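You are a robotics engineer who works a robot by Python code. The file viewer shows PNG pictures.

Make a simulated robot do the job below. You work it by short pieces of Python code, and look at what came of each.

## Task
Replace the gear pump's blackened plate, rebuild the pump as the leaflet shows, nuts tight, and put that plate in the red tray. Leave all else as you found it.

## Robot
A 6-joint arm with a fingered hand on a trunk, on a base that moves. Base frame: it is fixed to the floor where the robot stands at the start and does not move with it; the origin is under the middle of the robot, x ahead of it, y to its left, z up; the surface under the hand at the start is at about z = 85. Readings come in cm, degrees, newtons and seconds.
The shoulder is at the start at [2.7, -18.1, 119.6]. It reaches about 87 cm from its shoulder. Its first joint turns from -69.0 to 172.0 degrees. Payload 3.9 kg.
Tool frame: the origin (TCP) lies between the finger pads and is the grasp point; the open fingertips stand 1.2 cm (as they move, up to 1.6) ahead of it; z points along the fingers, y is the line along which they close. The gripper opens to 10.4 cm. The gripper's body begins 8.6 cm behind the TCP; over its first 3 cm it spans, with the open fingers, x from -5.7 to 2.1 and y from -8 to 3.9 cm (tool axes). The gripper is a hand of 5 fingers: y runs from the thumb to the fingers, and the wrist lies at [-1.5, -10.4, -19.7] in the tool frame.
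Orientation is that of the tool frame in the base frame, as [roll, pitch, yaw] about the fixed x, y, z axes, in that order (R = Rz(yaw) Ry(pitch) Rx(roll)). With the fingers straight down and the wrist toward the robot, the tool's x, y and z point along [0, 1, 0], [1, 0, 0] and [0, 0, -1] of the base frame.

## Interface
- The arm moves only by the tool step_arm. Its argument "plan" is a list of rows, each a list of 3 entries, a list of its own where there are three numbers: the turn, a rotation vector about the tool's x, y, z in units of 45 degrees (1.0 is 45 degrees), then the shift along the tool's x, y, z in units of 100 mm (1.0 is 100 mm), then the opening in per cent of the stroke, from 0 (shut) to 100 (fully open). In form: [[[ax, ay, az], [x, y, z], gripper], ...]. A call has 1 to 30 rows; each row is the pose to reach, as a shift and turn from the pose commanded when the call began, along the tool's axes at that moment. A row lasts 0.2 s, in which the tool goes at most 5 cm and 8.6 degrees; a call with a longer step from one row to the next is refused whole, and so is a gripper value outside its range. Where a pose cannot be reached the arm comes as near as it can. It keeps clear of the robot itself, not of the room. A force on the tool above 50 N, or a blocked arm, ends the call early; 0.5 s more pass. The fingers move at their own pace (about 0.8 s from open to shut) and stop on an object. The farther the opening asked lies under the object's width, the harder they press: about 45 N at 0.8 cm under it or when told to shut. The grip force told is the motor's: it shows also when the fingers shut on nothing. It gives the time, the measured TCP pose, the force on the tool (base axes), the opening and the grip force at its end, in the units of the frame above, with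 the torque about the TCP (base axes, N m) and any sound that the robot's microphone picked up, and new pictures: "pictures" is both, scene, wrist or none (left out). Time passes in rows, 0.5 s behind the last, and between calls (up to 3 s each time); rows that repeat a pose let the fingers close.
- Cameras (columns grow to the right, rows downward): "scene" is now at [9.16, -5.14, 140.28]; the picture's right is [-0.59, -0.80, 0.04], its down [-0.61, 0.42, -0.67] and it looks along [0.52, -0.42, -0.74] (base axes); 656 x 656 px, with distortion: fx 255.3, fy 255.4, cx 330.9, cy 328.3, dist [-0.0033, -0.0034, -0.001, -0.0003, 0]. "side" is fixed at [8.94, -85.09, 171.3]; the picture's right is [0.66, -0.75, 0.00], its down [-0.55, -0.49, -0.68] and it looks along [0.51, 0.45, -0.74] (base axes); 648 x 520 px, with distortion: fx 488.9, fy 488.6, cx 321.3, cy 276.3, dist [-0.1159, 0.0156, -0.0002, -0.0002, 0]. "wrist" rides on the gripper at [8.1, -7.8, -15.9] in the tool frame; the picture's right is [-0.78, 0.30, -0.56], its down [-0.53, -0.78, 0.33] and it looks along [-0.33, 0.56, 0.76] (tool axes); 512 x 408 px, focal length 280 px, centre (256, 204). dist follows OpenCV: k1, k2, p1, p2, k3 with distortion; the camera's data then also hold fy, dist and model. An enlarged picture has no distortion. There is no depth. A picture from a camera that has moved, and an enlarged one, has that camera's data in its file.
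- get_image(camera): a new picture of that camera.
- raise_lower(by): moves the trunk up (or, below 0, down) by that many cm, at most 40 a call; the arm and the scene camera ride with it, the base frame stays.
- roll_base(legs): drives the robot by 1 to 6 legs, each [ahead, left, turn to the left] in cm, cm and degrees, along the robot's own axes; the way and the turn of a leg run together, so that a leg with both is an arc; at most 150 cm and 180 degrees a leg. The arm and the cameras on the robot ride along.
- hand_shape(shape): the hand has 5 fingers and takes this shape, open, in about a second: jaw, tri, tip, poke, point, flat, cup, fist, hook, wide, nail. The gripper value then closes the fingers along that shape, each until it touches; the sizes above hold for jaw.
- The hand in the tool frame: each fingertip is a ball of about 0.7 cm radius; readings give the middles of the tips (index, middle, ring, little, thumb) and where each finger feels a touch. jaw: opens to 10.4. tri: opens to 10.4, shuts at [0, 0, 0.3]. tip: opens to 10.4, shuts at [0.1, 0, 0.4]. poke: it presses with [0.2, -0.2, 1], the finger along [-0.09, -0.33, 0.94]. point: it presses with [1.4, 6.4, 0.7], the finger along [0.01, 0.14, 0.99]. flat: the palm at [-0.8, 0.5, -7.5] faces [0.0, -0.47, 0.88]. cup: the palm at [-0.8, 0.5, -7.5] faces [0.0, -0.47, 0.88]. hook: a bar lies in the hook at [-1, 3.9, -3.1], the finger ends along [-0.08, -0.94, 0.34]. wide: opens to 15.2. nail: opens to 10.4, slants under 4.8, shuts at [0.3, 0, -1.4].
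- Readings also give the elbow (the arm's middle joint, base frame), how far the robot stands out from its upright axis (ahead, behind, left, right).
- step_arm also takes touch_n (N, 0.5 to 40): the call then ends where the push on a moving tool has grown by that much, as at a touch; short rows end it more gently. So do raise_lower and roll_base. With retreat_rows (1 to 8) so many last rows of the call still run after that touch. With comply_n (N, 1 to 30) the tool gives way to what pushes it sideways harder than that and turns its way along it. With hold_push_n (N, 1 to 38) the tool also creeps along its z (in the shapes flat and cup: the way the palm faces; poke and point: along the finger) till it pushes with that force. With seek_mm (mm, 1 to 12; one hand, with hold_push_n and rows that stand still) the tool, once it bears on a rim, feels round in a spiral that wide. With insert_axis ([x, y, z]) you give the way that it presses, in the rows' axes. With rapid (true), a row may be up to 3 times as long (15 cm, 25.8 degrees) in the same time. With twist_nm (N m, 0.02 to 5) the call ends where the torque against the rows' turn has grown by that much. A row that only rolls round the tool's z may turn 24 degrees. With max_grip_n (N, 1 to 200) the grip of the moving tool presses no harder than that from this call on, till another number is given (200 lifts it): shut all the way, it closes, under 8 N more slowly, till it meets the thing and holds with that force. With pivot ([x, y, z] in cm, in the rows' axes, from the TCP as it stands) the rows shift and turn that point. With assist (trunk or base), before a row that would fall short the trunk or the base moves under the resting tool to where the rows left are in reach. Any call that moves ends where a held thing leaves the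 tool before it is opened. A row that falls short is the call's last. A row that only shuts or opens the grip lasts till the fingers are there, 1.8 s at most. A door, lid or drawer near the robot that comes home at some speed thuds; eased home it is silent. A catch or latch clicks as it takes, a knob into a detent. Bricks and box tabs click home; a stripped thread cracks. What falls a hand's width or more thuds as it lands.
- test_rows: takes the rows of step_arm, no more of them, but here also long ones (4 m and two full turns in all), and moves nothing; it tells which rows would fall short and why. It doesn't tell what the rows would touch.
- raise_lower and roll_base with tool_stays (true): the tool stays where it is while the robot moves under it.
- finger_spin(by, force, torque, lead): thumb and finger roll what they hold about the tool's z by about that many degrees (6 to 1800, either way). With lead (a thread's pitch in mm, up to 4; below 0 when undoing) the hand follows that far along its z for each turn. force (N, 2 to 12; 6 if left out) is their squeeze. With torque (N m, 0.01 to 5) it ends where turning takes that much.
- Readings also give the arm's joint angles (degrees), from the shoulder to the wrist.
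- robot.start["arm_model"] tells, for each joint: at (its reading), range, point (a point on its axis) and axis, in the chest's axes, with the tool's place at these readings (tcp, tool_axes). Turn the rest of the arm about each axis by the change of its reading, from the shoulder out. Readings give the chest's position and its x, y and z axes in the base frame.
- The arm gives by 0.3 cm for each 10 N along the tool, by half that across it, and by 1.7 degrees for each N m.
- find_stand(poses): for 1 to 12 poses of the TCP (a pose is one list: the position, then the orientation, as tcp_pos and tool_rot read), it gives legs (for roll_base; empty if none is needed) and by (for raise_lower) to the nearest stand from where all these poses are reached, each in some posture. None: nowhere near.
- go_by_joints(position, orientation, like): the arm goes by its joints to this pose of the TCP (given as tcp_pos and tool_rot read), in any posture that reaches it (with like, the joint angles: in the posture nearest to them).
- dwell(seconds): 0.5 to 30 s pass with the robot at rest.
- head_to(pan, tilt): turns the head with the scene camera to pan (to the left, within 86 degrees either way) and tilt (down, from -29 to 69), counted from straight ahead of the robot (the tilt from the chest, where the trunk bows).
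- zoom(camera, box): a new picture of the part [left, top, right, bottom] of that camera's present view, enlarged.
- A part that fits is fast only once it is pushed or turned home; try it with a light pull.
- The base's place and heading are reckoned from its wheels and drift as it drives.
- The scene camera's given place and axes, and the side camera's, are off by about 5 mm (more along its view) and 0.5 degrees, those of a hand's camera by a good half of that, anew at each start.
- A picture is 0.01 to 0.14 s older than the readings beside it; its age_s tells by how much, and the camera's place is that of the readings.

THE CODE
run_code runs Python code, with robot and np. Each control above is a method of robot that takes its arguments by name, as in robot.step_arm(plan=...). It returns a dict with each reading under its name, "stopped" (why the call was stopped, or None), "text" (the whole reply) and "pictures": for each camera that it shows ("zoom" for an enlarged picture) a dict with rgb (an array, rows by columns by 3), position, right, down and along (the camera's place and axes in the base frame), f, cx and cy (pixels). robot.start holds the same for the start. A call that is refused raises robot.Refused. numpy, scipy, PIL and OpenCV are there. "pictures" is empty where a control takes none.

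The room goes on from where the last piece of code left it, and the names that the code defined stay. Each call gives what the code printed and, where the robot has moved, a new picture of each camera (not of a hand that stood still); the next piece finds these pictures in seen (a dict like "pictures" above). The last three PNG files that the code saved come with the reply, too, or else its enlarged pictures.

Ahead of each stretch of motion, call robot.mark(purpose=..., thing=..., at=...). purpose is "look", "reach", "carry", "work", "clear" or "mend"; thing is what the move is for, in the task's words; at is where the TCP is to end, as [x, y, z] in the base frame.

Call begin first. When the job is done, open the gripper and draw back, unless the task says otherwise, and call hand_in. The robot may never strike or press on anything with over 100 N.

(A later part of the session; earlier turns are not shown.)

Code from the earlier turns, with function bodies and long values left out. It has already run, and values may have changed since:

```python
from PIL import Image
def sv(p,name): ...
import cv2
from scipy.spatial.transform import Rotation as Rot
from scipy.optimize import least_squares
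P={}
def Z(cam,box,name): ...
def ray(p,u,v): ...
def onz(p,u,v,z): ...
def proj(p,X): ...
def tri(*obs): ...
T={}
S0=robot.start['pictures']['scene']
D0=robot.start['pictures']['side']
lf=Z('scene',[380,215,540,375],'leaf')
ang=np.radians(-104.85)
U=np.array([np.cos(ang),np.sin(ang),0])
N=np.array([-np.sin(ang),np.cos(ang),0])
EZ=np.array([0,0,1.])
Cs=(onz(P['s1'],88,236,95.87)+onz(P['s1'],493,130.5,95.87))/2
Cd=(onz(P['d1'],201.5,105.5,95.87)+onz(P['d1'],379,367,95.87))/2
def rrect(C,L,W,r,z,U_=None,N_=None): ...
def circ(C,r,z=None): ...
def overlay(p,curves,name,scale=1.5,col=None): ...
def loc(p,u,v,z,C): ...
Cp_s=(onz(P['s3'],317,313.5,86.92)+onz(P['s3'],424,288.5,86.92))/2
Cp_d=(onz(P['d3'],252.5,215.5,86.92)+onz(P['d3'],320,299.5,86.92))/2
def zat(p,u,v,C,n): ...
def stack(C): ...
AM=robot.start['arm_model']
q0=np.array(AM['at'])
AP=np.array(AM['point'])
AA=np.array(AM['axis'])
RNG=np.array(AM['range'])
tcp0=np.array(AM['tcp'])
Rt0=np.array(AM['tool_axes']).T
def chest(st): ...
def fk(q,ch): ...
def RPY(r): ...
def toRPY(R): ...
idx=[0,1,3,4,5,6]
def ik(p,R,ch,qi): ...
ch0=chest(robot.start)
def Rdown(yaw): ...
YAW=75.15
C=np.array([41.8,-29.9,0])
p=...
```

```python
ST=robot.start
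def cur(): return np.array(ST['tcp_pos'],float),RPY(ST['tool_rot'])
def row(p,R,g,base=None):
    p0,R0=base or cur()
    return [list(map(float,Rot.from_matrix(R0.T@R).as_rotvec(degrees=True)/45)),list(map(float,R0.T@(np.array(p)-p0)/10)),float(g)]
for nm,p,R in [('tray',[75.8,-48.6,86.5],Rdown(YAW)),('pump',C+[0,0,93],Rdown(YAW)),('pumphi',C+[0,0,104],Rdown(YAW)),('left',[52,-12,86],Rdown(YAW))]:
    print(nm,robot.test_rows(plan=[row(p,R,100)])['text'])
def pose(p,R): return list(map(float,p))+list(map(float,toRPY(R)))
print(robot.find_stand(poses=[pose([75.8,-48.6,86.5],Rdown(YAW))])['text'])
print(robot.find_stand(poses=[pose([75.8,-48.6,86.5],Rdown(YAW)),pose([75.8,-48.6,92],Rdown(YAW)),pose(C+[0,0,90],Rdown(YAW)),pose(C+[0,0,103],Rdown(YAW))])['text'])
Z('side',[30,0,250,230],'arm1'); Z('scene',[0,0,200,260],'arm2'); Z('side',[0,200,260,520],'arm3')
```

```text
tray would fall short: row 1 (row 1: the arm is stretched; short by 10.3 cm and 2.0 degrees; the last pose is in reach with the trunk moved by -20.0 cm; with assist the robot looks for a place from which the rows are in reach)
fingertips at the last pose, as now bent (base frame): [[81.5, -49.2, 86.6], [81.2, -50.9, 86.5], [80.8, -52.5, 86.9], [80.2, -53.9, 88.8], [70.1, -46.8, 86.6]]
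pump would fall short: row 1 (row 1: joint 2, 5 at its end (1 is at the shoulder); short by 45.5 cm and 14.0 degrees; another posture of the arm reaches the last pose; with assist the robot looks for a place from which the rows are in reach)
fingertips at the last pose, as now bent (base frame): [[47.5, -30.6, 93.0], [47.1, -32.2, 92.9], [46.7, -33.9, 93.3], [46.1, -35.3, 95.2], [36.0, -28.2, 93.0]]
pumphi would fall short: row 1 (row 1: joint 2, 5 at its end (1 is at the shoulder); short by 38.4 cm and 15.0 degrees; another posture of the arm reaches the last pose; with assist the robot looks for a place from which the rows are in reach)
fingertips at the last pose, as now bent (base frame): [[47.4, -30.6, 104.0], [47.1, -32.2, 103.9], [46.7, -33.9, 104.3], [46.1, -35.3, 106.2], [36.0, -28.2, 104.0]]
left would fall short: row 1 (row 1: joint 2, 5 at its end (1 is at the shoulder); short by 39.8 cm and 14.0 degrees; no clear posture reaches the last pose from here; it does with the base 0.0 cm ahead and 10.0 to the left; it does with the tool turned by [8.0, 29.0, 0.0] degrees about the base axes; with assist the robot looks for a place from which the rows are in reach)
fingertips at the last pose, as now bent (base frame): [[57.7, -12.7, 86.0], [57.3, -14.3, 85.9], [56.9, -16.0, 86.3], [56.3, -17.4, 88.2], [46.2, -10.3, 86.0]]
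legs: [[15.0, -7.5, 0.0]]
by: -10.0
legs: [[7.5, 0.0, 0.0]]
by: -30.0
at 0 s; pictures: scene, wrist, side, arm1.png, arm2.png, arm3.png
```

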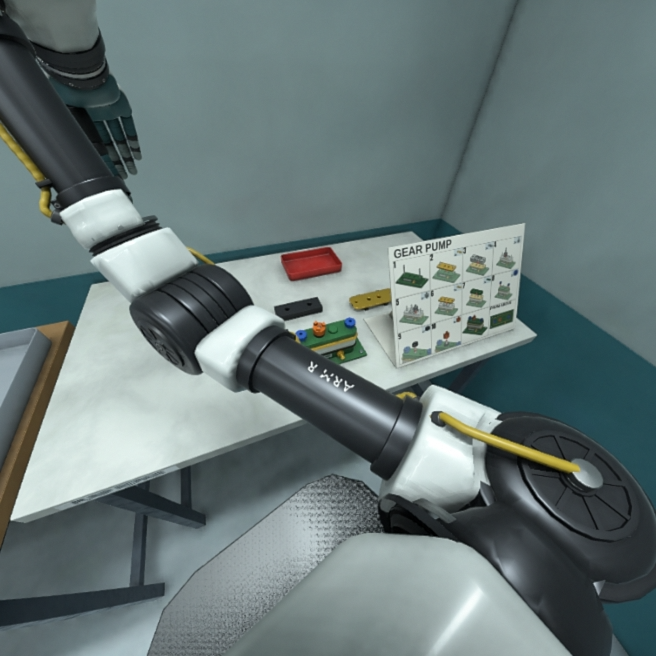

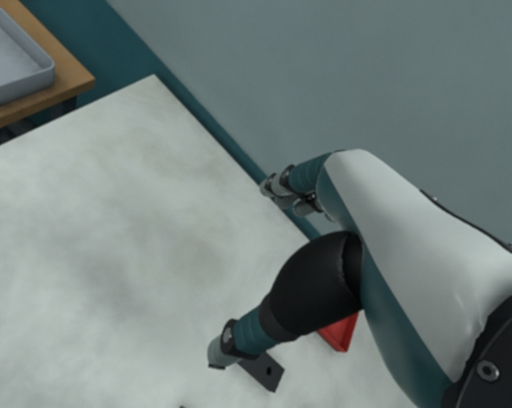

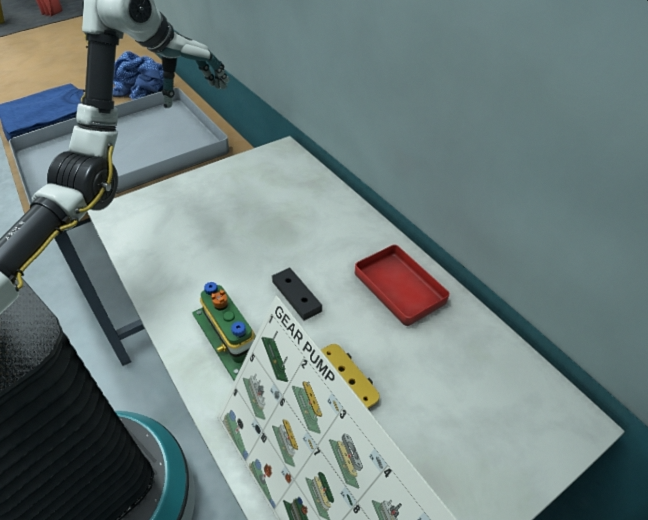

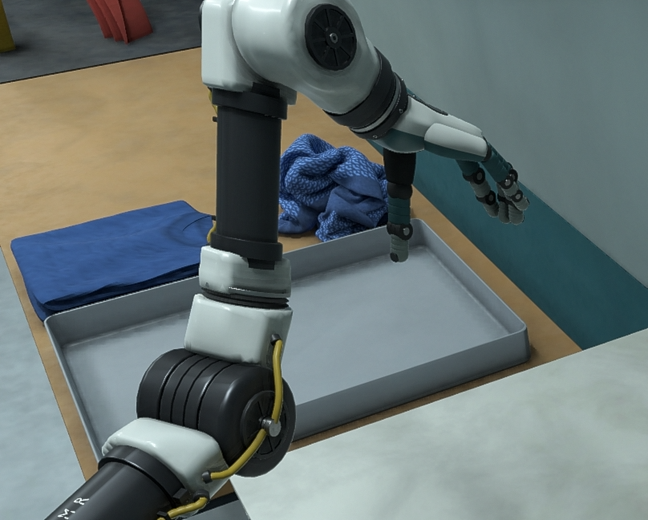

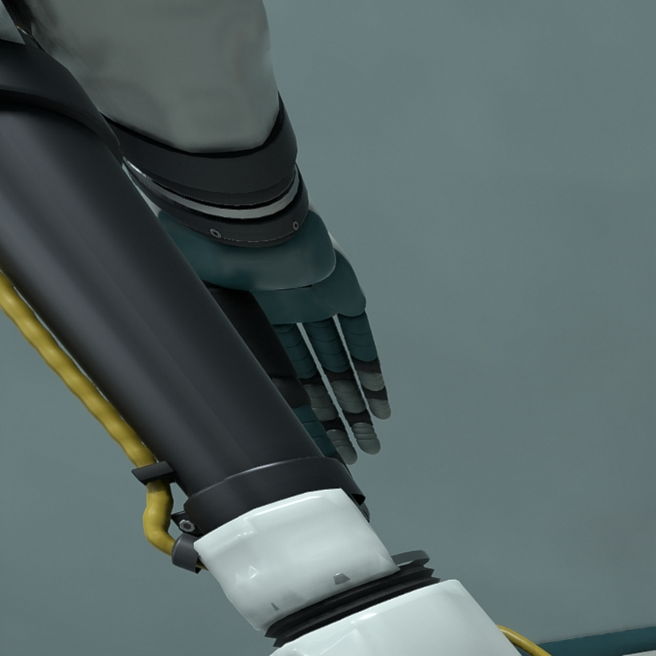

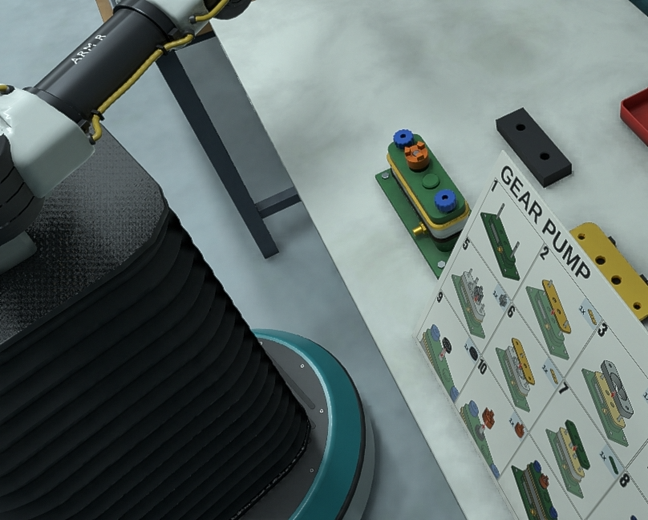

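```python
Z('scene',[130,430,430,656],'bel1'); Z('side',[0,260,220,520],'bel2')
_,_,pts=fk(q0,ch0)
def sph(p,c,r):
    d=c-p['position']; d/=np.linalg.norm(d); a=np.cross(d,EZ); a/=np.linalg.norm(a); b=np.cross(d,a); t=np.linspace(0,2*np.pi,49)
    return c+r*(np.outer(np.cos(t),a)+np.outer(np.sin(t),b))
p=P['arm1']; pt,Rt=cur()
fa=pts[4]+ (pts[4]-pts[3])/np.linalg.norm(pts[4]-pts[3])*20.6
cs=[sph(p,pts[3],6.5),sph(p,pts[4],4.5),sph(p,pts[5],5),sph(p,pts[6],4.2),sph(p,fa,4),sph(p,pt+Rt@[8.1,-7.8,-15.9],2)]+[sph(p,pt+Rt@np.array(f),0.7) for f in ST['fingertips']]
overlay(p,cs,'o1.png',1.5)
```

```text
at 0 s; pictures: bel1.png, bel2.png, o1.png
```

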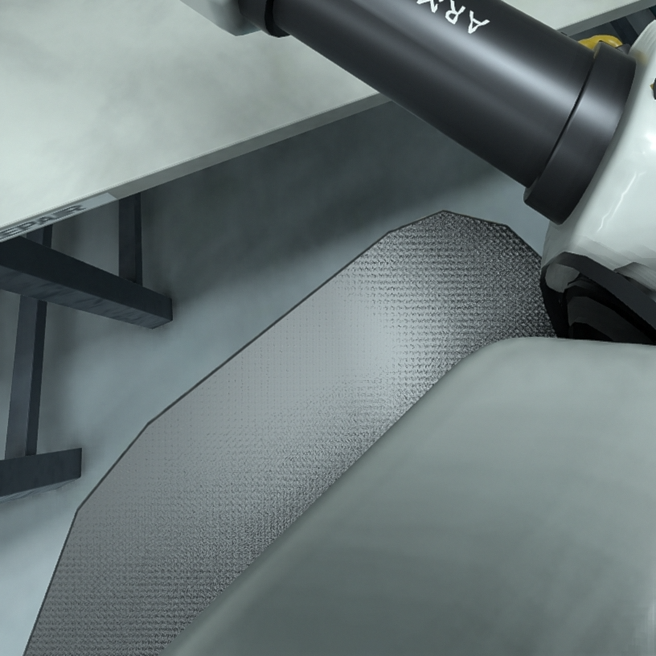

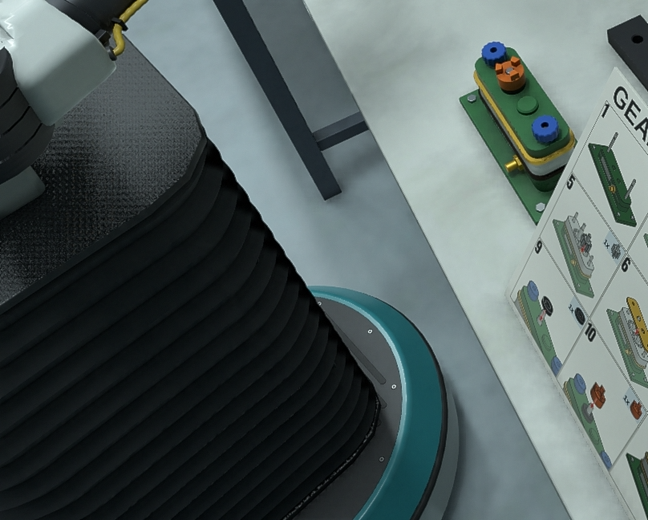

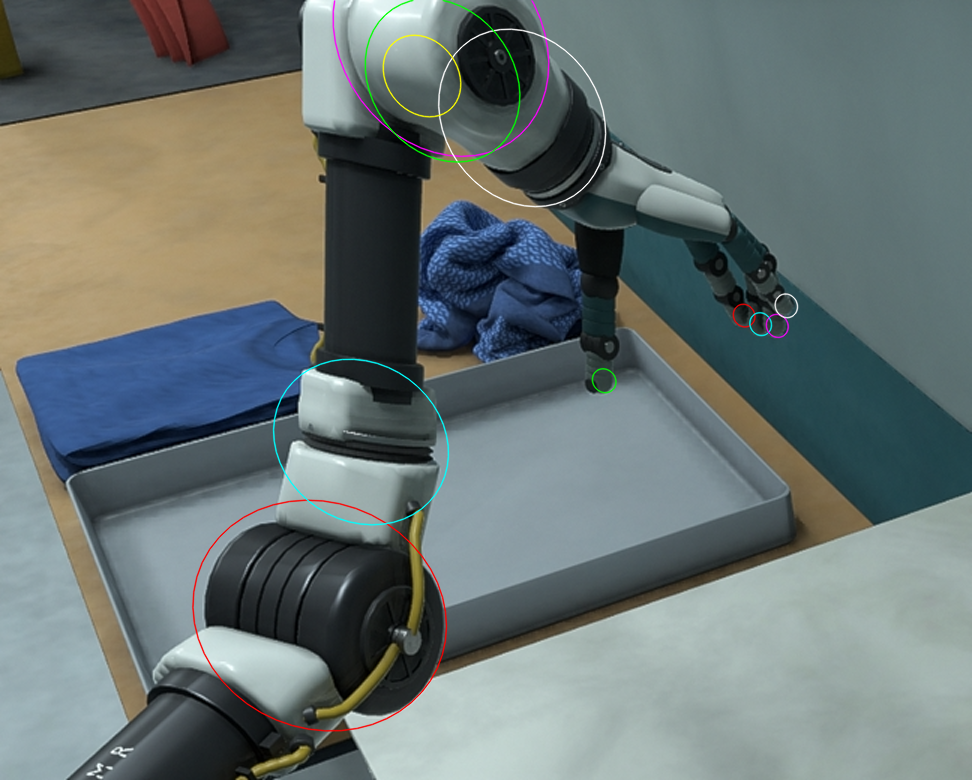

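```python
for a,b in [((388,233),(197,112)),((443,211),(205,140)),((508,226),(188,178))]:
    print(tri((P['bel1'],*a),(P['bel2'],*b)))
for uv in [(148,425),(77,512),(388,233),(443,211),(508,226)]: print(onz(P['bel1'],*uv,95))
for z in (20,25,30): print(z,onz(P['bel2'],380,405,z),onz(P['bel2'],355,455,z),onz(P['bel2'],285,519,z))
print('leg foot',onz(P['bel2'],333,197,0),onz(P['bel1'],172,322,0),onz(P['bel1'],80,476,0))
def NU(X): X=np.array(X); return np.stack([X@N,X@U,X[...,2]],-1)
def B(n,u,z): return n*N+u*U+z*EZ
for k in T: print(k,NU(T[k]))
# probe the reach limit and the trunk's effect
for n in (70,74,76,78,80,82,84,86,88,90,93):
    print(n,robot.test_rows(plan=[row(B(n,27.6,86.5),Rdown(YAW),100)])['text'].split('\n')[0][:230])
```

```text
(array([16.95, -8.48, 97.12]), [0.08, 0.08])
(array([ 15.77, -12.36,  97.04]), [0.04, 0.04])
(array([ 12.36, -15.46,  97.12]), [0.06, 0.06])
[17.29  8.12 95.  ]
[16.09 12.25 95.  ]
[17.25 -8.64 95.  ]
[ 16.04 -12.7   95.  ]
[ 12.46 -15.97  95.  ]
20 [15.22 -9.15 20.  ] [  7.95 -12.77  20.  ] [ -4.49 -12.7   20.  ]
25 [ 15.02 -11.66  25.  ] [  7.98 -15.16  25.  ] [ -4.04 -15.1   25.  ]
30 [ 14.81 -14.17  30.  ] [  8.01 -17.55  30.  ] [ -3.6  -17.49  30.  ]
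leg foot [35.85 46.89  0.  ] [46.67 27.53  0.  ] [34.81 47.31  0.  ]
nutL [48.09 11.95 95.89]
nutR [48.08 24.46 95.84]
shaft [48.06 16.42 96.72]
boss [48.09 20.   94.61]
holdL [65.86 12.82 87.57]
holdR [65.93 19.71 87.48]
hold_c1 [68.46  9.37 87.51]
hold_c2 [68.3  23.28 87.53]
hold_c3 [63.49 23.19 87.49]
hold_c3b [63.55 23.24 85.27]
p1 [62.68 34.17 86.94]
p2 [62.67 38.66 86.94]
p3 [62.68 42.23 86.91]
p4 [62.69 46.7  86.89]
trayNL [81.2  17.87 88.57]
trayFL [93.18 17.95 88.7 ]
trayFR [93.32 37.14 88.56]
trayNR [80.94 37.05 88.8 ]
leafTL [ 52.38  33.91 111.51]
70 would fall short: row 1 (row 1: joint 2, 5 at its end (1 is at the shoulder); short by 53.9 cm and 15.0 degrees; another posture of the arm reaches the last pose; with assist the robot looks for a place from which the rows are in 
74 every row is in reach
76 every row is in reach
78 every row is in reach
80 would fall short: row 1 (row 1: the arm is stretched; short by 0.8 cm and 0.0 degrees; the last pose is in reach with the trunk moved by -15.0 cm; with assist the robot looks for a place from which the rows are in reach)
82 would fall short: row 1 (row 1: the arm is stretched; short by 4.1 cm and 1.0 degrees; the last pose is in reach with the trunk moved by -20.0 cm; with assist the robot looks for a place from which the rows are in reach)
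84 would fall short: row 1 (row 1: the arm is stretched; short by 7.6 cm and 2.0 degrees; the last pose is in reach with the trunk moved by -15.0 cm; with assist the robot looks for a place from which the rows are in reach)
86 would fall short: row 1 (row 1: the arm is stretched; short by 10.7 cm and 2.0 degrees; the last pose is in reach with the trunk moved by -20.0 cm; with assist the robot looks for a place from which the rows are in reach)
88 would fall short: row 1 (row 1: the arm is stretched; short by 14.0 cm and 3.0 degrees; no clear posture reaches the last pose from here; it does with the base 10.0 cm ahead and 0.0 to the left and the trunk moved by -15.0; with a
90 would fall short: row 1 (row 1: the arm is stretched; short by 17.2 cm and 4.0 degrees; no clear posture reaches the last pose from here; it does with the base 10.0 cm ahead and 0.0 to the left and the trunk moved by -15.0; with a
93 would fall short: row 1 (row 1: the arm is stretched; short by 21.9 cm and 5.0 degrees; no clear posture reaches the last pose from here; it does with the base 20.0 cm ahead and 0.0 to the left; with assist the robot looks for a p
at 0 s; pictures: scene, wrist, side
```

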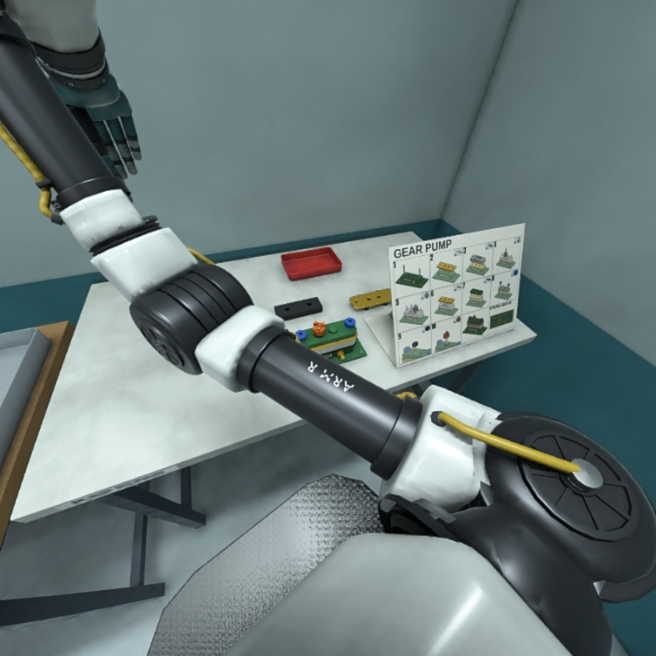

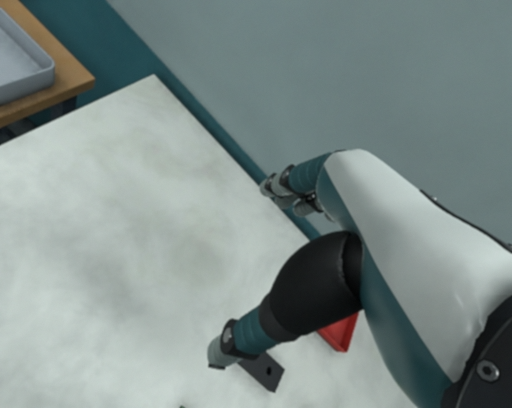

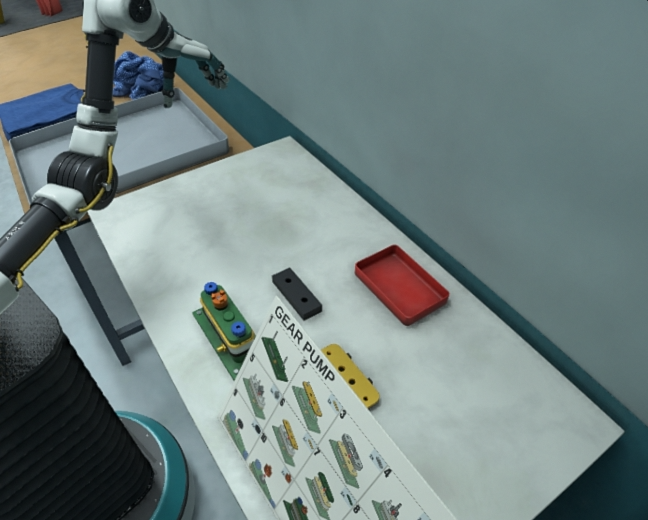

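```python
print('strut',NU(onz(P['s3'],533,490,85.5)),NU(onz(P['s3'],578,545,85.5)), 'foot',NU(onz(P['s3'],258,538,85.5)))
for uv in [(278,446),(310,440),(491,391),(527,383)]: print('rail',NU(onz(P['s3'],*uv,85.25)))
def Rtool(yawoff=0,a=0,b=0):
    # a: tilt about closing axis (fingers toward +U for a>0); b: tilt about tool x (fingers forward for b>0)
    return Rdown(YAW+yawoff)@Rot.from_euler('y',-a,degrees=True).as_matrix()@Rot.from_euler('x',-b,degrees=True).as_matrix()
print(NU(Rtool(0,30,0)[:,2]),NU(Rtool(0,0,20)[:,2]))
def stand_chest(nb,ub,hd,dz):
    Rz=Rot.from_euler('z',hd,degrees=True).as_matrix()
    return (B(nb,ub,0)+Rz@np.array([-0.62,0,0])+[0,0,119.77+dz], Rz@ch0[1])
def spheres(q,ch):
    pt,Rt,pts=fk(q,ch)
    fa=pts[4]+(pts[4]-pts[3])/np.linalg.norm(pts[4]-pts[3])*20.6
    ax=(pts[5]-fa)/np.linalg.norm(pts[5]-fa)
    S=[]
    for t in np.linspace(0.3,1,6): S.append((pts[1]+t*(pts[3]-pts[1]),4.2,'upper'))
    S.append((pts[3],6.4,'elbow'))
    for t in np.linspace(0.1,1,8): S.append((pts[3]+t*(fa-pts[3]),4.0,'fore'))
    S.append((pts[5],4.2,'wrist')); S.append((pts[5]+ax*1.0,4.0,'wrist')); S.append((pts[6],4.0,'wrist'))
    S.append((pt+Rt@[-1.5,-5.5,-13],3.6,'hand')); S.append((pt+Rt@[8.1,-7.8,-15.9],3.0,'cam'))
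    return S
def d_leaf(X):
    n,u,z=NU(X); a=np.array([37.4,85.2]); b=np.array([52.4,111.5]); t=np.clip((np.array([n,z])-a)@(b-a)/((b-a)@(b-a)),0,1)
    return np.hypot(np.linalg.norm(np.array([n,z])-a-t*(b-a)),max(33.9-u,0,u-75.2))
def d_box(X,lo,hi): x=NU(X); return np.linalg.norm(np.maximum(np.maximum(np.array(lo)-x,x-np.array(hi)),0))
def clear(q,ch,base=None):
    out={}
    for c,r,nm in spheres(q,ch):
        ds={'leaf':d_leaf(c),'pump':d_box(c,[45,10,85],[51,26.5,96]),'table':d_box(c,[33.3,-45,82],[101,80,85.2])}
        if nm in('elbow','fore','upper'):
            l=ch[1].T@(c-ch[0]); l=np.array([l[0]-0.6+l[2]*0.067,l[1],l[2]-l[0]*0.067]); 
            e=np.maximum(np.abs(l[:2])-9,0); ds['col']=np.hypot(max(np.linalg.norm(e)-8,0),max(l[2]+22.6,0))
        for k,d in ds.items():
            if d-r<out.get(k,(99,))[0]: out[k]=(round(float(d-r),1),nm)
    return out
def margin(q): return float(np.min(np.minimum(q-RNG[:,0],RNG[:,1]-q)[idx]))
def ikbest(p,R,ch):
    best=None
    for qi in ([10,20,0,120,10,-90,20],[30,45,0,70,40,-60,10]):
        q,e=ik(p,R,ch,qi)
        if best is None or e<best[1]-0.01: best=(q,e)
        if e<0.01: break
    return best
poses={'pumpLo':(B(48.07,18.2,89.5),Rtool()),'pumpHi':(B(48.07,16.4,103),Rtool()),'nutL':(B(48.07,12,98),Rtool()),'nutR':(B(48.07,24.5,95),Rtool()),'nutRhi':(B(48.07,24.5,99),Rtool()),
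 'hold':(B(65.9,13,92),Rtool()),'parkA':(B(58,-1,86),Rtool()),'parkB':(B(70,-1,86),Rtool()),'tray':(B(85.9,27.3,86.3),Rtool()),'newp':(B(62.7,40.4,86.7),Rtool(0,40)),'newpHi':(B(62.7,38,92),Rtool(0,40)),'pumpT':(B(48.07,18.2,89.5),Rtool(0,40)),'pumpThi':(B(48.07,18.2,97),Rtool(0,40))}
def report(nb,ub,hd,dz,ps=poses):
    ch=stand_chest(nb,ub,hd,dz); print('stand',nb,ub,hd,dz,'shoulder',NU(fk(q0,ch)[2][1]))
    for k,(p,R) in ps.items():
        q,e=ikbest(p,R,ch); print('  ',k,np.round(q[idx]),'e',round(e,1),'m',round(margin(q)),clear(q,ch))
report(-0.3,0.2,0,10); report(7,0,15,10); report(7,0,30,10)
```

```text
strut [55.04 41.97 85.5 ] [52.71 42.05 85.5 ] foot [55.94 33.72 85.5 ]
rail [59.28 36.07 85.25]
rail [59.2  37.06 85.25]
rail [59.29 43.1  85.25]
rail [59.25 44.3  85.25]
[-0.    0.5  -0.87] [ 0.34  0.   -0.94]
stand -0.3 0.2 0 10 shoulder [  7.32  16.82 129.61]
   pumpLo [ -2.  13. 122.   1. -81.  21.] e 0.0 m 22 {'leaf': (11.2, 'hand'), 'pump': (3.3, 'hand'), 'table': (12.0, 'fore'), 'col': (2.3, 'elbow')}
   pumpHi [  16.   11.  134.    1. -110.   17.] e 0.0 m 5 {'leaf': (15.7, 'hand'), 'pump': (15.2, 'fore'), 'table': (13.6, 'elbow'), 'col': (1.5, 'upper')}
   nutL [ 12.  -5. 127. -14. -99.   7.] e 0.0 m 16 {'leaf': (18.4, 'hand'), 'pump': (11.6, 'hand'), 'table': (16.1, 'fore'), 'col': (-6.4, 'elbow')}
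   nutR [ -9.  45. 130.  21. -78.  42.] e 0.0 m 14 {'leaf': (6.8, 'hand'), 'pump': (8.6, 'hand'), 'table': (18.4, 'fore'), 'col': (12.5, 'upper')}
   nutRhi [-11.  58. 134.  28. -77.  53.] e 0.0 m 10 {'leaf': (8.2, 'hand'), 'pump': (12.6, 'hand'), 'table': (23.1, 'fore'), 'col': (15.5, 'upper')}
   hold [ 32.   6.  84.  -3. -76.  13.] e 0.0 m 29 {'leaf': (15.0, 'wrist'), 'pump': (3.9, 'fore'), 'table': (12.1, 'elbow'), 'col': (2.0, 'upper')}
   parkA [ 22. -17.  84. -27. -67.  18.] e 0.0 m 6 {'leaf': (28.7, 'wrist'), 'pump': (6.5, 'hand'), 'table': (9.5, 'fore'), 'col': (-6.4, 'elbow')}
   parkB [ 45.  -9.  48. -21. -56.  25.] e 0.0 m 14 {'leaf': (26.9, 'elbow'), 'pump': (8.0, 'fore'), 'table': (8.9, 'fore'), 'col': (3.6, 'upper')}
   tray [ 65.  18.  12.   9. -27.  -2.] e 7.4 m 10 {'leaf': (9.6, 'fore'), 'pump': (6.8, 'fore'), 'table': (11.5, 'fore'), 'col': (14.1, 'upper')}
   newp [ 19.  25.  72. -20. -58.   7.] e 0.0 m 48 {'leaf': (2.2, 'wrist'), 'pump': (-3.5, 'fore'), 'table': (3.7, 'fore'), 'col': (6.7, 'upper')}
   newpHi [ 21.  24.  82. -19. -68.   3.] e 0.0 m 47 {'leaf': (3.3, 'wrist'), 'pump': (-1.3, 'fore'), 'table': (9.1, 'fore'), 'col': (6.6, 'upper')}
   pumpT [  4. -13. 104. -55. -71.   0.] e 0.0 m 10 {'leaf': (19.5, 'hand'), 'pump': (1.4, 'hand'), 'table': (6.4, 'fore'), 'col': (-6.4, 'elbow')}
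   pumpThi [  9. -16. 113. -55. -79. -12.] e 0.0 m 7 {'leaf': (20.3, 'hand'), 'pump': (8.6, 'hand'), 'table': (13.3, 'fore'), 'col': (-6.4, 'elbow')}
stand 7 0 15 10 shoulder [ 18.67  14.08 129.61]
   pumpLo [-52.  63. 138.  -8. -65.  92.] e 0.6 m 6 {'leaf': (10.8, 'fore'), 'pump': (3.1, 'hand'), 'table': (11.6, 'fore'), 'col': (13.0, 'fore')}
   pumpHi [  -0.   13.  144.  -18. -115.   24.] e 6.0 m 0 {'leaf': (16.5, 'elbow'), 'pump': (10.9, 'fore'), 'table': (9.4, 'elbow'), 'col': (2.3, 'elbow')}
   nutL [  -8.    8.  144.  -15. -104.   27.] e 2.5 m 0 {'leaf': (19.9, 'hand'), 'pump': (10.6, 'hand'), 'table': (13.2, 'elbow'), 'col': (-0.5, 'elbow')}
   nutR [-50.  58. 144. -12. -83.  85.] e 6.3 m 0 {'leaf': (12.7, 'hand'), 'pump': (6.7, 'hand'), 'table': (13.6, 'fore'), 'col': (10.0, 'fore')}
   nutRhi [-43.  54. 144. -11. -88.  77.] e 7.9 m 0 {'leaf': (13.0, 'hand'), 'pump': (8.0, 'hand'), 'table': (14.8, 'fore'), 'col': (9.9, 'fore')}
   hold [  2.  34. 114.  11. -81.  42.] e 0.0 m 30 {'leaf': (9.3, 'fore'), 'pump': (3.5, 'fore'), 'table': (10.9, 'elbow'), 'col': (9.3, 'upper')}
   parkA [  4.  -7. 109. -24. -76.  26.] e 0.0 m 16 {'leaf': (26.6, 'elbow'), 'pump': (6.5, 'hand'), 'table': (8.3, 'fore'), 'col': (-6.4, 'elbow')}
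   parkB [ 21.   4.  87. -14. -72.  30.] e 0.0 m 27 {'leaf': (20.7, 'elbow'), 'pump': (3.5, 'fore'), 'table': (7.6, 'elbow'), 'col': (-1.1, 'elbow')}
   tray [ 44.  37.  37.  27. -48.   1.] e 0.0 m 35 {'leaf': (7.2, 'elbow'), 'pump': (8.5, 'fore'), 'table': (10.5, 'hand'), 'col': (13.4, 'upper')}
   newp [-32.  61. 100.  -4. -65.  55.] e 0.0 m 34 {'leaf': (-2.4, 'fore'), 'pump': (0.9, 'cam'), 'table': (5.5, 'cam'), 'col': (16.3, 'upper')}
   newpHi [-39.  76. 110.   5. -74.  66.] e 0.9 m 27 {'leaf': (-2.6, 'fore'), 'pump': (2.0, 'cam'), 'table': (9.9, 'cam'), 'col': (18.6, 'upper')}
   pumpT [-17.  -3. 123. -51. -81.  13.] e 0.0 m 20 {'leaf': (19.5, 'hand'), 'pump': (1.4, 'hand'), 'table': (5.7, 'fore'), 'col': (-6.4, 'elbow')}
   pumpThi [-11.  -4. 134. -52. -92.  -1.] e 0.0 m 10 {'leaf': (20.3, 'hand'), 'pump': (8.6, 'hand'), 'table': (12.3, 'fore'), 'col': (-6.4, 'elbow')}
stand 7 0 30 10 shoulder [ 21.91  10.58 129.61]
   pumpLo [-66.  56. 137. -25. -75. 108.] e 4.1 m 0 {'leaf': (12.4, 'fore'), 'pump': (2.6, 'hand'), 'table': (9.3, 'fore'), 'col': (11.5, 'fore')}
   pumpHi [ -17.   21.  144.  -29. -115.   43.] e 10.7 m 0 {'leaf': (14.0, 'elbow'), 'pump': (9.4, 'fore'), 'table': (10.4, 'elbow'), 'col': (5.2, 'upper')}
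   nutL [-61.  55. 144. -27. -79. 104.] e 6.2 m 0 {'leaf': (14.1, 'fore'), 'pump': (6.2, 'hand'), 'table': (12.1, 'fore'), 'col': (8.9, 'fore')}
   nutR [-66.  49. 144. -30. -89. 100.] e 9.5 m 0 {'leaf': (15.7, 'fore'), 'pump': (6.5, 'hand'), 'table': (11.5, 'fore'), 'col': (8.2, 'fore')}
   nutRhi [-66.  47. 144. -35. -91.  99.] e 11.0 m 0 {'leaf': (16.3, 'hand'), 'pump': (7.7, 'hand'), 'table': (11.8, 'fore'), 'col': (7.6, 'fore')}
   hold [-35.  75. 119.  15. -69.  96.] e 3.8 m 25 {'leaf': (5.0, 'fore'), 'pump': (4.7, 'fore'), 'table': (14.3, 'fore'), 'col': (18.3, 'upper')}
   parkA [-10.  15. 119. -14. -81.  51.] e 0.0 m 25 {'leaf': (15.8, 'elbow'), 'pump': (4.7, 'fore'), 'table': (7.7, 'fore'), 'col': (3.1, 'upper')}
   parkB [  5.  27. 100.  -1. -76.  51.] e 0.0 m 39 {'leaf': (11.5, 'elbow'), 'pump': (-0.9, 'fore'), 'table': (8.2, 'fore'), 'col': (6.9, 'upper')}
   tray [  6.  60.  56.  49. -41.  23.] e 0.0 m 54 {'leaf': (1.6, 'fore'), 'pump': (9.9, 'fore'), 'table': (10.5, 'hand'), 'col': (15.8, 'upper')}
   newp [-66.  78.  98.  -1. -69.  99.] e 3.9 m 0 {'leaf': (-3.3, 'fore'), 'pump': (-1.7, 'wrist'), 'table': (0.4, 'cam'), 'col': (19.3, 'upper')}
   newpHi [-58.  77. 105.   2. -84.  90.] e 6.8 m 8 {'leaf': (-1.0, 'fore'), 'pump': (-2.3, 'fore'), 'table': (2.3, 'cam'), 'col': (19.0, 'upper')}
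   pumpT [-33.  17. 130. -39. -96.  38.] e 0.0 m 14 {'leaf': (19.3, 'fore'), 'pump': (1.4, 'hand'), 'table': (5.6, 'fore'), 'col': (3.9, 'fore')}
   pumpThi [ -31.   25.  143.  -34. -111.   33.] e 0.0 m 1 {'leaf': (16.7, 'elbow'), 'pump': (7.6, 'fore'), 'table': (13.3, 'fore'), 'col': (5.3, 'fore')}
at 0 s; pictures: none, as the robot has not moved
```

```python
import time
AAn=np.array([a/np.linalg.norm(a) if np.linalg.norm(a)>0 else a for a in AA])
def rod(a,t):
    K=np.array([[0,-a[2],a[1]],[a[2],0,-a[0]],[-a[1],a[0],0]]); return np.eye(3)+np.sin(t)*K+(1-np.cos(t))*K@K
def fkJ(q,ch):
    R=ch[1].copy();t=ch[0].copy();pts=[];axs=[]
    for i in range(7):
        pts.append(R@AP[i]+t); axs.append(R@AAn[i])
        if i==2: continue
        Ri=rod(AAn[i],np.radians(q[i]-q0[i])); t=R@(AP[i]-Ri@AP[i])+t; R=R@Ri
    return R@tcp0+t,R@Rt0,np.array(pts),np.array(axs)
def fk(q,ch): return fkJ(q,ch)[:3]
def ik(p,R,ch,qi,n=60):
    q=np.array(qi,float)
    for it in range(n):
        a,b,pts,axs=fkJ(q,ch)
        e=np.r_[p-a,20*cv2.Rodrigues(R@b.T)[0][:,0]]
        if np.linalg.norm(e)<1e-3: break
        J=np.vstack([np.cross(axs[idx],a-pts[idx]).T,20*axs[idx].T])
        dq=np.degrees(J.T@np.linalg.solve(J@J.T+0.3*np.eye(6),e)); dq*=min(1,25/np.abs(dq).max())
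        q[idx]=np.clip(q[idx]+dq,RNG[idx,0]-0.5,RNG[idx,1]+0.5)
    return q,float(np.linalg.norm(e))
def spheres(q,ch):
    pt,Rt,pts=fk(q,ch)
    fa=pts[4]+(pts[4]-pts[3])/np.linalg.norm(pts[4]-pts[3])*20.6
    S=[]
    for t in np.linspace(0.4,1,5): S.append((pts[1]+t*(pts[3]-pts[1]),4.0,'upper'))
    S.append((pts[3],6.0,'elbow'))
    for t in np.linspace(0.1,1,10): S.append((pts[3]+t*(fa-pts[3]),4.0 if t<0.45 or t>0.85 else 3.2,'fore'))
    S.append((pts[5],4.4,'wrist')); S.append((pts[6],3.9,'wrist'))
    S.append((pt+Rt@[-1.5,-5.5,-13],3.6,'hand')); S.append((pt+Rt@[8.1,-7.8,-15.9],3.0,'cam'))
    return S
OBS={'stud':[([47.6,11.5,85],[48.5,12.4,95.6]),([47.6,24,85],[48.5,24.9,95.6]),([45,10,85],[51,26.5,89.5])],'gear':[([64,11,85],[68,14.7,95.5]),([64,17.7,85],[68,21.7,92.5])],'table':[([33.3,-45,82],[101,80,85.2])]}
def clear(q,ch,obs=None):
    obs=obs or OBS
    S=spheres(q,ch); X=np.array([s[0] for s in S]); r=np.array([s[1] for s in S]); nm=[s[2] for s in S]; x=NU(X)
    a=np.array([37.4,85.2]); b=np.array([52.4,111.5]); w=x[:,[0,2]]-a; t=np.clip(w@(b-a)/((b-a)@(b-a)),0,1)
    ds={'leaf':np.hypot(np.linalg.norm(w-np.outer(t,b-a),axis=1),np.maximum(33.9-x[:,1],0))}
    for k,bs in obs.items(): ds[k]=np.min([np.linalg.norm(np.maximum(np.maximum(np.array(lo)-x,x-np.array(hi)),0),axis=1) for lo,hi in bs],0)
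    hd=np.arctan2(ch[1][1,0],ch[1][0,0]); l=(X-ch[0])@rod(EZ,hd); l[:,0]-=0.6
    e=np.maximum(np.abs(l[:,:2])-[9,8.5],0); ds['col']=np.hypot(np.maximum(np.linalg.norm(e,axis=1)-8,0),np.maximum(l[:,2]+22.6,0))
    return {k:(round(float((d-r).min()),1),nm[int((d-r).argmin())]) for k,d in ds.items()}
t0=time.time(); res=[]
for flip in (0,180):
  for a in ((25,30,35,40,45) if flip==0 else (0,-10,-20,-30)):
    for nb in (-4,0,4,8):
      for ub in (-10,-5,0,5):
        for hd in (-15,0,15):
          for dz in (5,15):
            ch=stand_chest(nb,ub,hd,dz); R=Rtool(flip,a); p=B(62.7,40.4,86.7)
            for qi in ([[20,25,0,70,-10,-60,10]] if flip==0 else [[50,20,0,30,0,-100,150],[50,20,0,30,0,-100,-150]]):
                q,e=ik(p,R,ch,qi,25)
                if e<0.05:
                    c=clear(q,ch); res.append((min(v[0] for v in c.values()),flip,a,nb,ub,hd,dz,np.round(q[idx]),round(margin(q)),c))
print(time.time()-t0,len(res))
for flip in (0,180):
    for r in sorted([r for r in res if r[1]==flip],key=lambda r:-r[0])[:14]: print(r)
```

```text
19.420560836791992 431
(0.8, 0, 35, 8, -5, 0, 15, array([ -0.,  35.,  82., -10., -51.,  18.]), 58, {'leaf': (0.8, 'wrist'), 'stud': (1.1, 'fore'), 'gear': (6.9, 'cam'), 'table': (5.5, 'fore'), 'col': (10.1, 'upper')})
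(0.6, 0, 35, 8, 0, 0, 15, array([  1.,  28.,  85., -16., -56.,  17.]), 51, {'leaf': (0.8, 'wrist'), 'stud': (0.6, 'fore'), 'gear': (6.9, 'cam'), 'table': (5.0, 'fore'), 'col': (8.0, 'upper')})
(0.6, 0, 40, -4, 5, 15, 15, array([ 10.,  34.,  66., -19., -55.,  26.]), 57, {'leaf': (0.6, 'fore'), 'stud': (0.7, 'fore'), 'gear': (6.5, 'cam'), 'table': (4.1, 'fore'), 'col': (9.9, 'upper')})
(0.6, 0, 45, -4, -10, 15, 15, array([  8.,  44.,  47., -15., -37.,  28.]), 45, {'leaf': (1.4, 'fore'), 'stud': (0.6, 'fore'), 'gear': (6.3, 'cam'), 'table': (4.0, 'cam'), 'col': (13.0, 'upper')})
(0.5, 0, 35, 4, 0, 0, 5, array([ 10.,  34.,  93.,  -7., -70.,   9.]), 45, {'leaf': (0.6, 'fore'), 'stud': (0.5, 'fore'), 'gear': (6.9, 'cam'), 'table': (5.4, 'fore'), 'col': (9.8, 'upper')})
(0.5, 0, 40, -4, -10, 15, 15, array([  7.,  46.,  49.,  -6., -36.,  25.]), 47, {'leaf': (0.5, 'fore'), 'stud': (1.3, 'fore'), 'gear': (6.5, 'cam'), 'table': (5.5, 'cam'), 'col': (13.4, 'upper')})
(0.5, 0, 40, -4, 0, 15, 15, array([  7.,  39.,  63., -14., -50.,  27.]), 61, {'leaf': (0.5, 'fore'), 'stud': (1.2, 'fore'), 'gear': (6.5, 'cam'), 'table': (4.7, 'fore'), 'col': (11.5, 'upper')})
(0.5, 0, 45, -4, -5, 15, 15, array([  8.,  41.,  55., -18., -45.,  28.]), 53, {'leaf': (1.3, 'fore'), 'stud': (0.5, 'fore'), 'gear': (6.3, 'cam'), 'table': (3.8, 'fore'), 'col': (12.1, 'upper')})
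(0.5, 0, 45, 0, 0, 15, 15, array([ -2.,  39.,  72., -19., -56.,  32.]), 59, {'leaf': (0.5, 'fore'), 'stud': (0.5, 'fore'), 'gear': (6.3, 'cam'), 'table': (3.4, 'fore'), 'col': (11.4, 'upper')})
(0.4, 0, 35, 4, -10, 0, 5, array([  4.,  48.,  86.,   7., -59.,  13.]), 56, {'leaf': (0.4, 'fore'), 'stud': (1.6, 'fore'), 'gear': (6.9, 'cam'), 'table': (6.4, 'fore'), 'col': (13.8, 'upper')})
(0.4, 0, 35, 4, -5, 0, 5, array([  7.,  42.,  90.,   0., -65.,  11.]), 50, {'leaf': (0.4, 'fore'), 'stud': (1.1, 'fore'), 'gear': (6.9, 'cam'), 'table': (5.9, 'fore'), 'col': (12.3, 'upper')})
(0.3, 0, 35, 4, -10, 0, 15, array([ 10.,  37.,  67.,  -5., -44.,  12.]), 60, {'leaf': (0.8, 'wrist'), 'stud': (0.3, 'fore'), 'gear': (6.9, 'cam'), 'table': (6.0, 'fore'), 'col': (10.9, 'upper')})
(0.3, 0, 35, 8, -10, 0, 15, array([ -1.,  41.,  77.,  -4., -46.,  19.]), 64, {'leaf': (0.3, 'fore'), 'stud': (1.5, 'fore'), 'gear': (6.9, 'cam'), 'table': (6.1, 'fore'), 'col': (11.9, 'upper')})
(0.3, 0, 40, 8, -10, 0, 15, array([ -0.,  38.,  75., -12., -46.,  20.]), 61, {'leaf': (1.6, 'fore'), 'stud': (0.3, 'fore'), 'gear': (6.5, 'cam'), 'table': (4.6, 'fore'), 'col': (11.1, 'upper')})
(5.4, 180, -20, 8, -10, 15, 5, array([  42.,   49.,   27.,   11., -113.,  170.]), 2, {'leaf': (8.8, 'fore'), 'stud': (7.8, 'fore'), 'gear': (5.4, 'fore'), 'table': (8.2, 'fore'), 'col': (16.1, 'upper')})
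(2.6, 180, -20, 8, 5, 15, 15, array([  35.,   34.,   38.,   14., -115., -172.]), 0, {'leaf': (2.6, 'fore'), 'stud': (9.0, 'fore'), 'gear': (5.9, 'fore'), 'table': (9.0, 'fore'), 'col': (11.8, 'upper')})
(2.0, 180, -30, 8, 5, 15, 15, array([  38.,   30.,   32.,    3., -113., -167.]), 2, {'leaf': (5.2, 'fore'), 'stud': (7.8, 'fore'), 'gear': (2.0, 'fore'), 'table': (6.6, 'fore'), 'col': (11.1, 'upper')})
(1.6, 180, -30, 8, 0, 15, 15, array([  46.,   33.,   14.,   -1., -101., -172.]), 0, {'leaf': (8.6, 'fore'), 'stud': (10.5, 'fore'), 'gear': (1.6, 'fore'), 'table': (6.7, 'fore'), 'col': (13.4, 'upper')})
at 0 s; pictures: none, as the robot has not moved
```

```python
OBSF={'pump':[([45,10,85],[51,26.5,96])],'table':OBS['table']}
Wposes={'pumpLo':(B(48.07,18.2,89.5),Rtool(),OBS),'pumpHi':(B(48.07,16.4,102),Rtool(),OBSF),'nutL':(B(48.07,12,98),Rtool(),OBSF),'nutR':(B(48.07,24.5,98),Rtool(),OBSF),
 'hold':(B(65.9,19.7,91),Rtool(),OBSF),'holdL':(B(65.9,12.8,94),Rtool(),OBSF),'parkA':(B(52,-2,86),Rtool(),OBSF),'parkAhi':(B(52,2,98),Rtool(),OBSF),'parkB':(B(61,-6,86),Rtool(),OBSF),'parkC':(B(70,-2,86),Rtool(),OBSF)}
def evalstand(st,ps,verbose=False):
    ch=stand_chest(*st); worst=99; wk=None
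    for k,(p,R,ob) in ps.items():
        q,e=ik(p,R,ch,[10,20,0,110,10,-80,20],25)
        if e>0.05: s=-5-e; c={}
        else:
            c=clear(q,ch,ob); s=min(min(v[0] for kk,v in c.items() if not(kk in('pump','stud') and v[1]=='hand')),margin(q)/3,(75-q[1])/3)
        if verbose: print('  ',k,np.round(q[idx]),round(e,1),c)
        if s<worst: worst,wk=s,k
        if worst<-1 and not verbose: break
    return round(worst,1),wk
t0=time.time(); res=[]
for nb in (-9,-6,-3,0,3):
  for ub in (-20,-16,-12,-8):
    for hd in (-30,-15,0,15):
      for dz in (8,15):
        res.append((evalstand((nb,ub,hd,dz),Wposes),(nb,ub,hd,dz)))
print(time.time()-t0)
res.sort(key=lambda r:-r[0][0])
for r in res[:15]: print(r)
evalstand(res[0][1],Wposes,True)
```

```text
2.8625435829162598
((np.float64(-1.0), 'pumpHi'), (-6, -12, 0, 8))
((-1.1, 'nutL'), (-3, -20, -30, 15))
((-1.1, 'pumpHi'), (0, -8, -15, 15))
((-1.2, 'nutL'), (-6, -12, -30, 8))
((np.float64(-1.2), 'nutR'), (-6, -12, 0, 15))
((-1.2, 'nutL'), (3, -20, -30, 8))
((-1.3, 'pumpHi'), (3, -8, -15, 15))
((-1.4, 'nutL'), (-3, -16, -30, 8))
((-1.4, 'nutL'), (3, -12, -15, 8))
((-1.5, 'nutL'), (-9, -12, -30, 15))
((-1.5, 'pumpLo'), (3, -16, -30, 8))
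((-1.6, 'pumpLo'), (-9, -8, -30, 15))
((-1.6, 'nutL'), (-6, -8, -15, 8))
((-1.7, 'pumpLo'), (-6, -12, -30, 15))
((-1.8, 'nutL'), (-6, -16, -30, 15))
   pumpLo [ -5.  49. 112.  28. -65.  35.] 0.0 {'leaf': (11.2, 'hand'), 'stud': (6.0, 'hand'), 'gear': (19.5, 'hand'), 'table': (13.7, 'hand'), 'col': (13.8, 'upper')}
   pumpHi [ -7.  78. 125.  44. -65.  56.] 0.0 {'leaf': (15.4, 'hand'), 'pump': (15.6, 'hand'), 'table': (26.2, 'hand'), 'col': (20.3, 'upper')}
   nutL [  9.  39. 123.  25. -89.  32.] 0.0 {'leaf': (18.4, 'hand'), 'pump': (11.6, 'hand'), 'table': (19.4, 'fore'), 'col': (11.6, 'upper')}
   nutR [-24.  95. 118.  56. -37.  54.] 9.6 {}
   hold [ 41.  29.  63.  22. -66.   2.] 0.0 {'leaf': (8.7, 'wrist'), 'pump': (5.2, 'fore'), 'table': (15.2, 'hand'), 'col': (11.4, 'upper')}
   holdL [ 42.  22.  71.  13. -74.   7.] 0.0 {'leaf': (15.6, 'wrist'), 'pump': (7.5, 'fore'), 'table': (15.7, 'elbow'), 'col': (9.9, 'upper')}
   parkA [ 18.  -1.  98. -11. -76.  14.] 0.0 {'leaf': (30.5, 'wrist'), 'pump': (7.3, 'hand'), 'table': (9.4, 'fore'), 'col': (-3.9, 'elbow')}
   parkAhi [ 26.   7. 111.  -2. -97.  13.] 0.0 {'leaf': (27.2, 'hand'), 'pump': (12.7, 'hand'), 'table': (14.7, 'elbow'), 'col': (1.6, 'upper')}
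   parkB [ 35.  -3.  72. -13. -67.  17.] 0.0 {'leaf': (34.0, 'wrist'), 'pump': (11.8, 'wrist'), 'table': (9.3, 'fore'), 'col': (1.0, 'upper')}
   parkC [ 54.   4.  37.  -7. -51.  15.] 0.0 {'leaf': (31.2, 'wrist'), 'pump': (12.1, 'fore'), 'table': (9.5, 'fore'), 'col': (9.3, 'upper')}
at 0 s; pictures: none, as the robot has not moved
```

```python
def wsmap(st,z,R,ns=range(42,84,3),us=range(-24,40,3)):
    ch=stand_chest(*st); print('stand',st,'z',z); print('    '+''.join('%4d'%u for u in us))
    for n in ns:
        s='%3d '%n
        for u in us:
            q,e=ik(B(n,u,z),R,ch,[10,20,0,110,10,-80,20],25)
            if e>0.05 or margin(q)<3 or q[1]>78: s+='   .'
            else:
                c=clear(q,ch,{'table':OBS['table']})['col'][0]; s+='%4d'%min(c,9) if c>=0 else '   x'
        print(s)
for st in [(-0.3,-5,0,14),(-3,-6,-15,14)]:
    for z in (86,100): wsmap(st,z,Rtool())
```

```text
stand (-0.3, -5, 0, 14) z 86
     -24 -21 -18 -15 -12  -9  -6  -3   0   3   6   9  12  15  18  21  24  27  30  33  36  39
 42    .   .   .   .   .   .   .   .   .   x   x   x   x   3   6   9   9   9   9   9   .   .
 45    .   .   .   .   .   .   .   .   x   x   x   x   x   3   6   9   9   9   9   9   9   9
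 48    .   .   .   .   .   .   .   .   x   x   x   x   0   3   6   8   9   9   9   9   9   9
 51    .   .   .   .   .   .   .   x   x   x   x   x   0   3   5   7   9   9   9   9   9   9
 54    .   .   .   .   .   .   x   x   x   x   x   x   0   3   5   7   9   9   9   9   9   9
 57    .   .   .   .   .   x   x   x   x   x   x   x   1   3   5   7   8   9   9   9   9   9
 60    .   .   .   .   x   x   x   x   x   x   x   x   1   3   5   6   8   9   9   9   9   9
 63    .   .   .   x   x   x   x   x   x   x   x   0   2   3   5   6   7   9   9   9   9   9
 66    .   .   5   2   1   0   0   0   0   0   1   2   3   4   5   6   8   9   9   9   9   9
 69    .   .   .   8   5   4   3   2   2   2   3   3   4   5   6   7   8   9   9   9   9   .
 72    .   .   .   .   .   .   7   6   5   5   5   6   6   7   8   9   9   9   9   .   .   .
 75    .   .   .   .   .   .   .   .   .   .   9   9   9   9   9   .   .   .   .   .   .   .
 78    .   .   .   .   .   .   .   .   .   .   .   .   .   .   .   .   .   .   .   .   .   .
 81    .   .   .   .   .   .   .   .   .   .   .   .   .   .   .   .   .   .   .   .   .   .
stand (-0.3, -5, 0, 14) z 100
     -24 -21 -18 -15 -12  -9  -6  -3   0   3   6   9  12  15  18  21  24  27  30  33  36  39
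 42    .   .   .   .   .   .   .   .   .   .   x   x   1   .   .   .   .   .   .   .   .   .
 45    .   .   .   .   .   .   .   .   .   .   x   x   2   7   9   .   .   .   .   .   .   .
 48    .   .   .   .   .   .   .   .   .   x   x   x   2   6   9   9   .   .   .   .   .   .
 51    .   .   .   .   .   .   .   .   x   x   x   x   2   6   9   9   9   .   .   .   .   .
 54    .   .   .   .   .   .   .   .   x   x   x   x   2   6   9   9   9   9   .   .   .   .
 57    .   .   .   .   .   .   .   x   x   x   x   0   3   5   8   9   9   9   9   9   .   .
 60    .   .   .   .   .   .   x   x   x   x   x   1   3   5   8   9   9   9   9   9   9   9
 63    .   .   .   .   .   x   x   x   x   0   1   2   4   6   7   9   9   9   9   9   9   9
 66    .   .   .   .   2   1   1   1   1   2   2   3   5   6   8   9   9   9   9   9   9   9
 69    .   .   .   6   5   4   4   3   3   4   4   5   6   7   8   9   9   9   9   9   9   9
 72    .   .   9   9   8   7   6   6   6   6   6   7   7   8   9   9   9   9   9   9   9   9
 75    .   .   .   .   9   9   9   9   8   8   8   9   9   9   9   9   9   9   9   9   9   .
 78    .   .   .   .   .   .   9   9   9   9   9   9   9   9   9   9   9   9   .   .   .   .
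 81    .   .   .   .   .   .   .   .   .   .   .   .   .   .   .   .   .   .   .   .   .   .
stand (-3, -6, -15, 14) z 86
     -24 -21 -18 -15 -12  -9  -6  -3   0   3   6   9  12  15  18  21  24  27  30  33  36  39
 42    .   .   .   .   .   .   .   .   .   .   .   x   x   x   x   0   3   5   7   9   9   9
 45    .   .   .   .   .   .   .   .   .   .   .   x   x   x   x   0   3   5   6   8   9   9
 48    .   .   .   .   .   .   .   .   .   .   x   x   x   x   x   x   2   4   6   7   8   9
 51    .   .   .   .   .   .   .   .   .   .   x   x   x   x   x   0   2   3   5   7   8   9
 54    .   .   .   .   .   .   .   .   .   x   x   x   x   x   x   0   2   3   5   6   8   9
 57    .   .   .   .   .   .   .   .   .   x   x   x   x   x   0   1   2   4   5   7   8   9
 60    .   .   .   .   .   .   .   .   x   x   x   x   0   0   1   2   4   5   6   8   9   9
 63    .   .   .   .   .   .   .   2   1   1   1   2   2   3   3   4   6   7   9   9   .   .
 66    .   .   .   .   .   .   .   8   6   5   5   5   5   6   7   8   9   .   .   .   .   .
 69    .   .   .   .   .   .   .   .   .   .   .   .   .   .   .   .   .   .   .   .   .   .
 72    .   .   .   .   .   .   .   .   .   .   .   .   .   .   .   .   .   .   .   .   .   .
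 75    .   .   .   .   .   .   .   .   .   .   .   .   .   .   .   .   .   .   .   .   .   .
 78    .   .   .   .   .   .   .   .   .   .   .   .   .   .   .   .   .   .   .   .   .   .
 81    .   .   .   .   .   .   .   .   .   .   .   .   .   .   .   .   .   .   .   .   .   .
stand (-3, -6, -15, 14) z 100
     -24 -21 -18 -15 -12  -9  -6  -3   0   3   6   9  12  15  18  21  24  27  30  33  36  39
 42    .   .   .   .   .   .   .   .   .   .   .   .   x   x   x   3   6   9   9   9   9   9
 45    .   .   .   .   .   .   .   .   .   .   .   .   x   x   x   2   5   8   9   9   9   9
 48    .   .   .   .   .   .   .   .   .   .   .   x   x   x   x   1   4   7   9   9   9   9
 51    .   .   .   .   .   .   .   .   .   .   .   x   x   x   x   1   4   6   8   9   9   9
 54    .   .   .   .   .   .   .   .   .   .   x   x   x   x   0   2   4   6   7   9   9   9
 57    .   .   .   .   .   .   .   .   .   .   x   x   x   0   1   3   4   6   7   9   9   9
 60    .   .   .   .   .   .   .   .   .   0   0   0   1   2   3   4   5   7   8   9   9   9
 63    .   .   .   .   .   .   .   .   .   2   2   3   3   4   5   6   7   8   9   9   9   9
 66    .   .   .   .   .   .   .   .   5   5   5   5   5   6   7   8   9   9   9   9   9   9
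 69    .   .   .   .   .   .   .   9   8   8   8   8   8   9   9   9   9   9   9   9   .   .
 72    .   .   .   .   .   .   .   .   .   9   9   9   9   9   9   9   .   .   .   .   .   .
 75    .   .   .   .   .   .   .   .   .   .   .   .   .   .   .   .   .   .   .   .   .   .
 78    .   .   .   .   .   .   .   .   .   .   .   .   .   .   .   .   .   .   .   .   .   .
 81    .   .   .   .   .   .   .   .   .   .   .   .   .   .   .   .   .   .   .   .   .   .
at 0 s; pictures: none, as the robot has not moved
```

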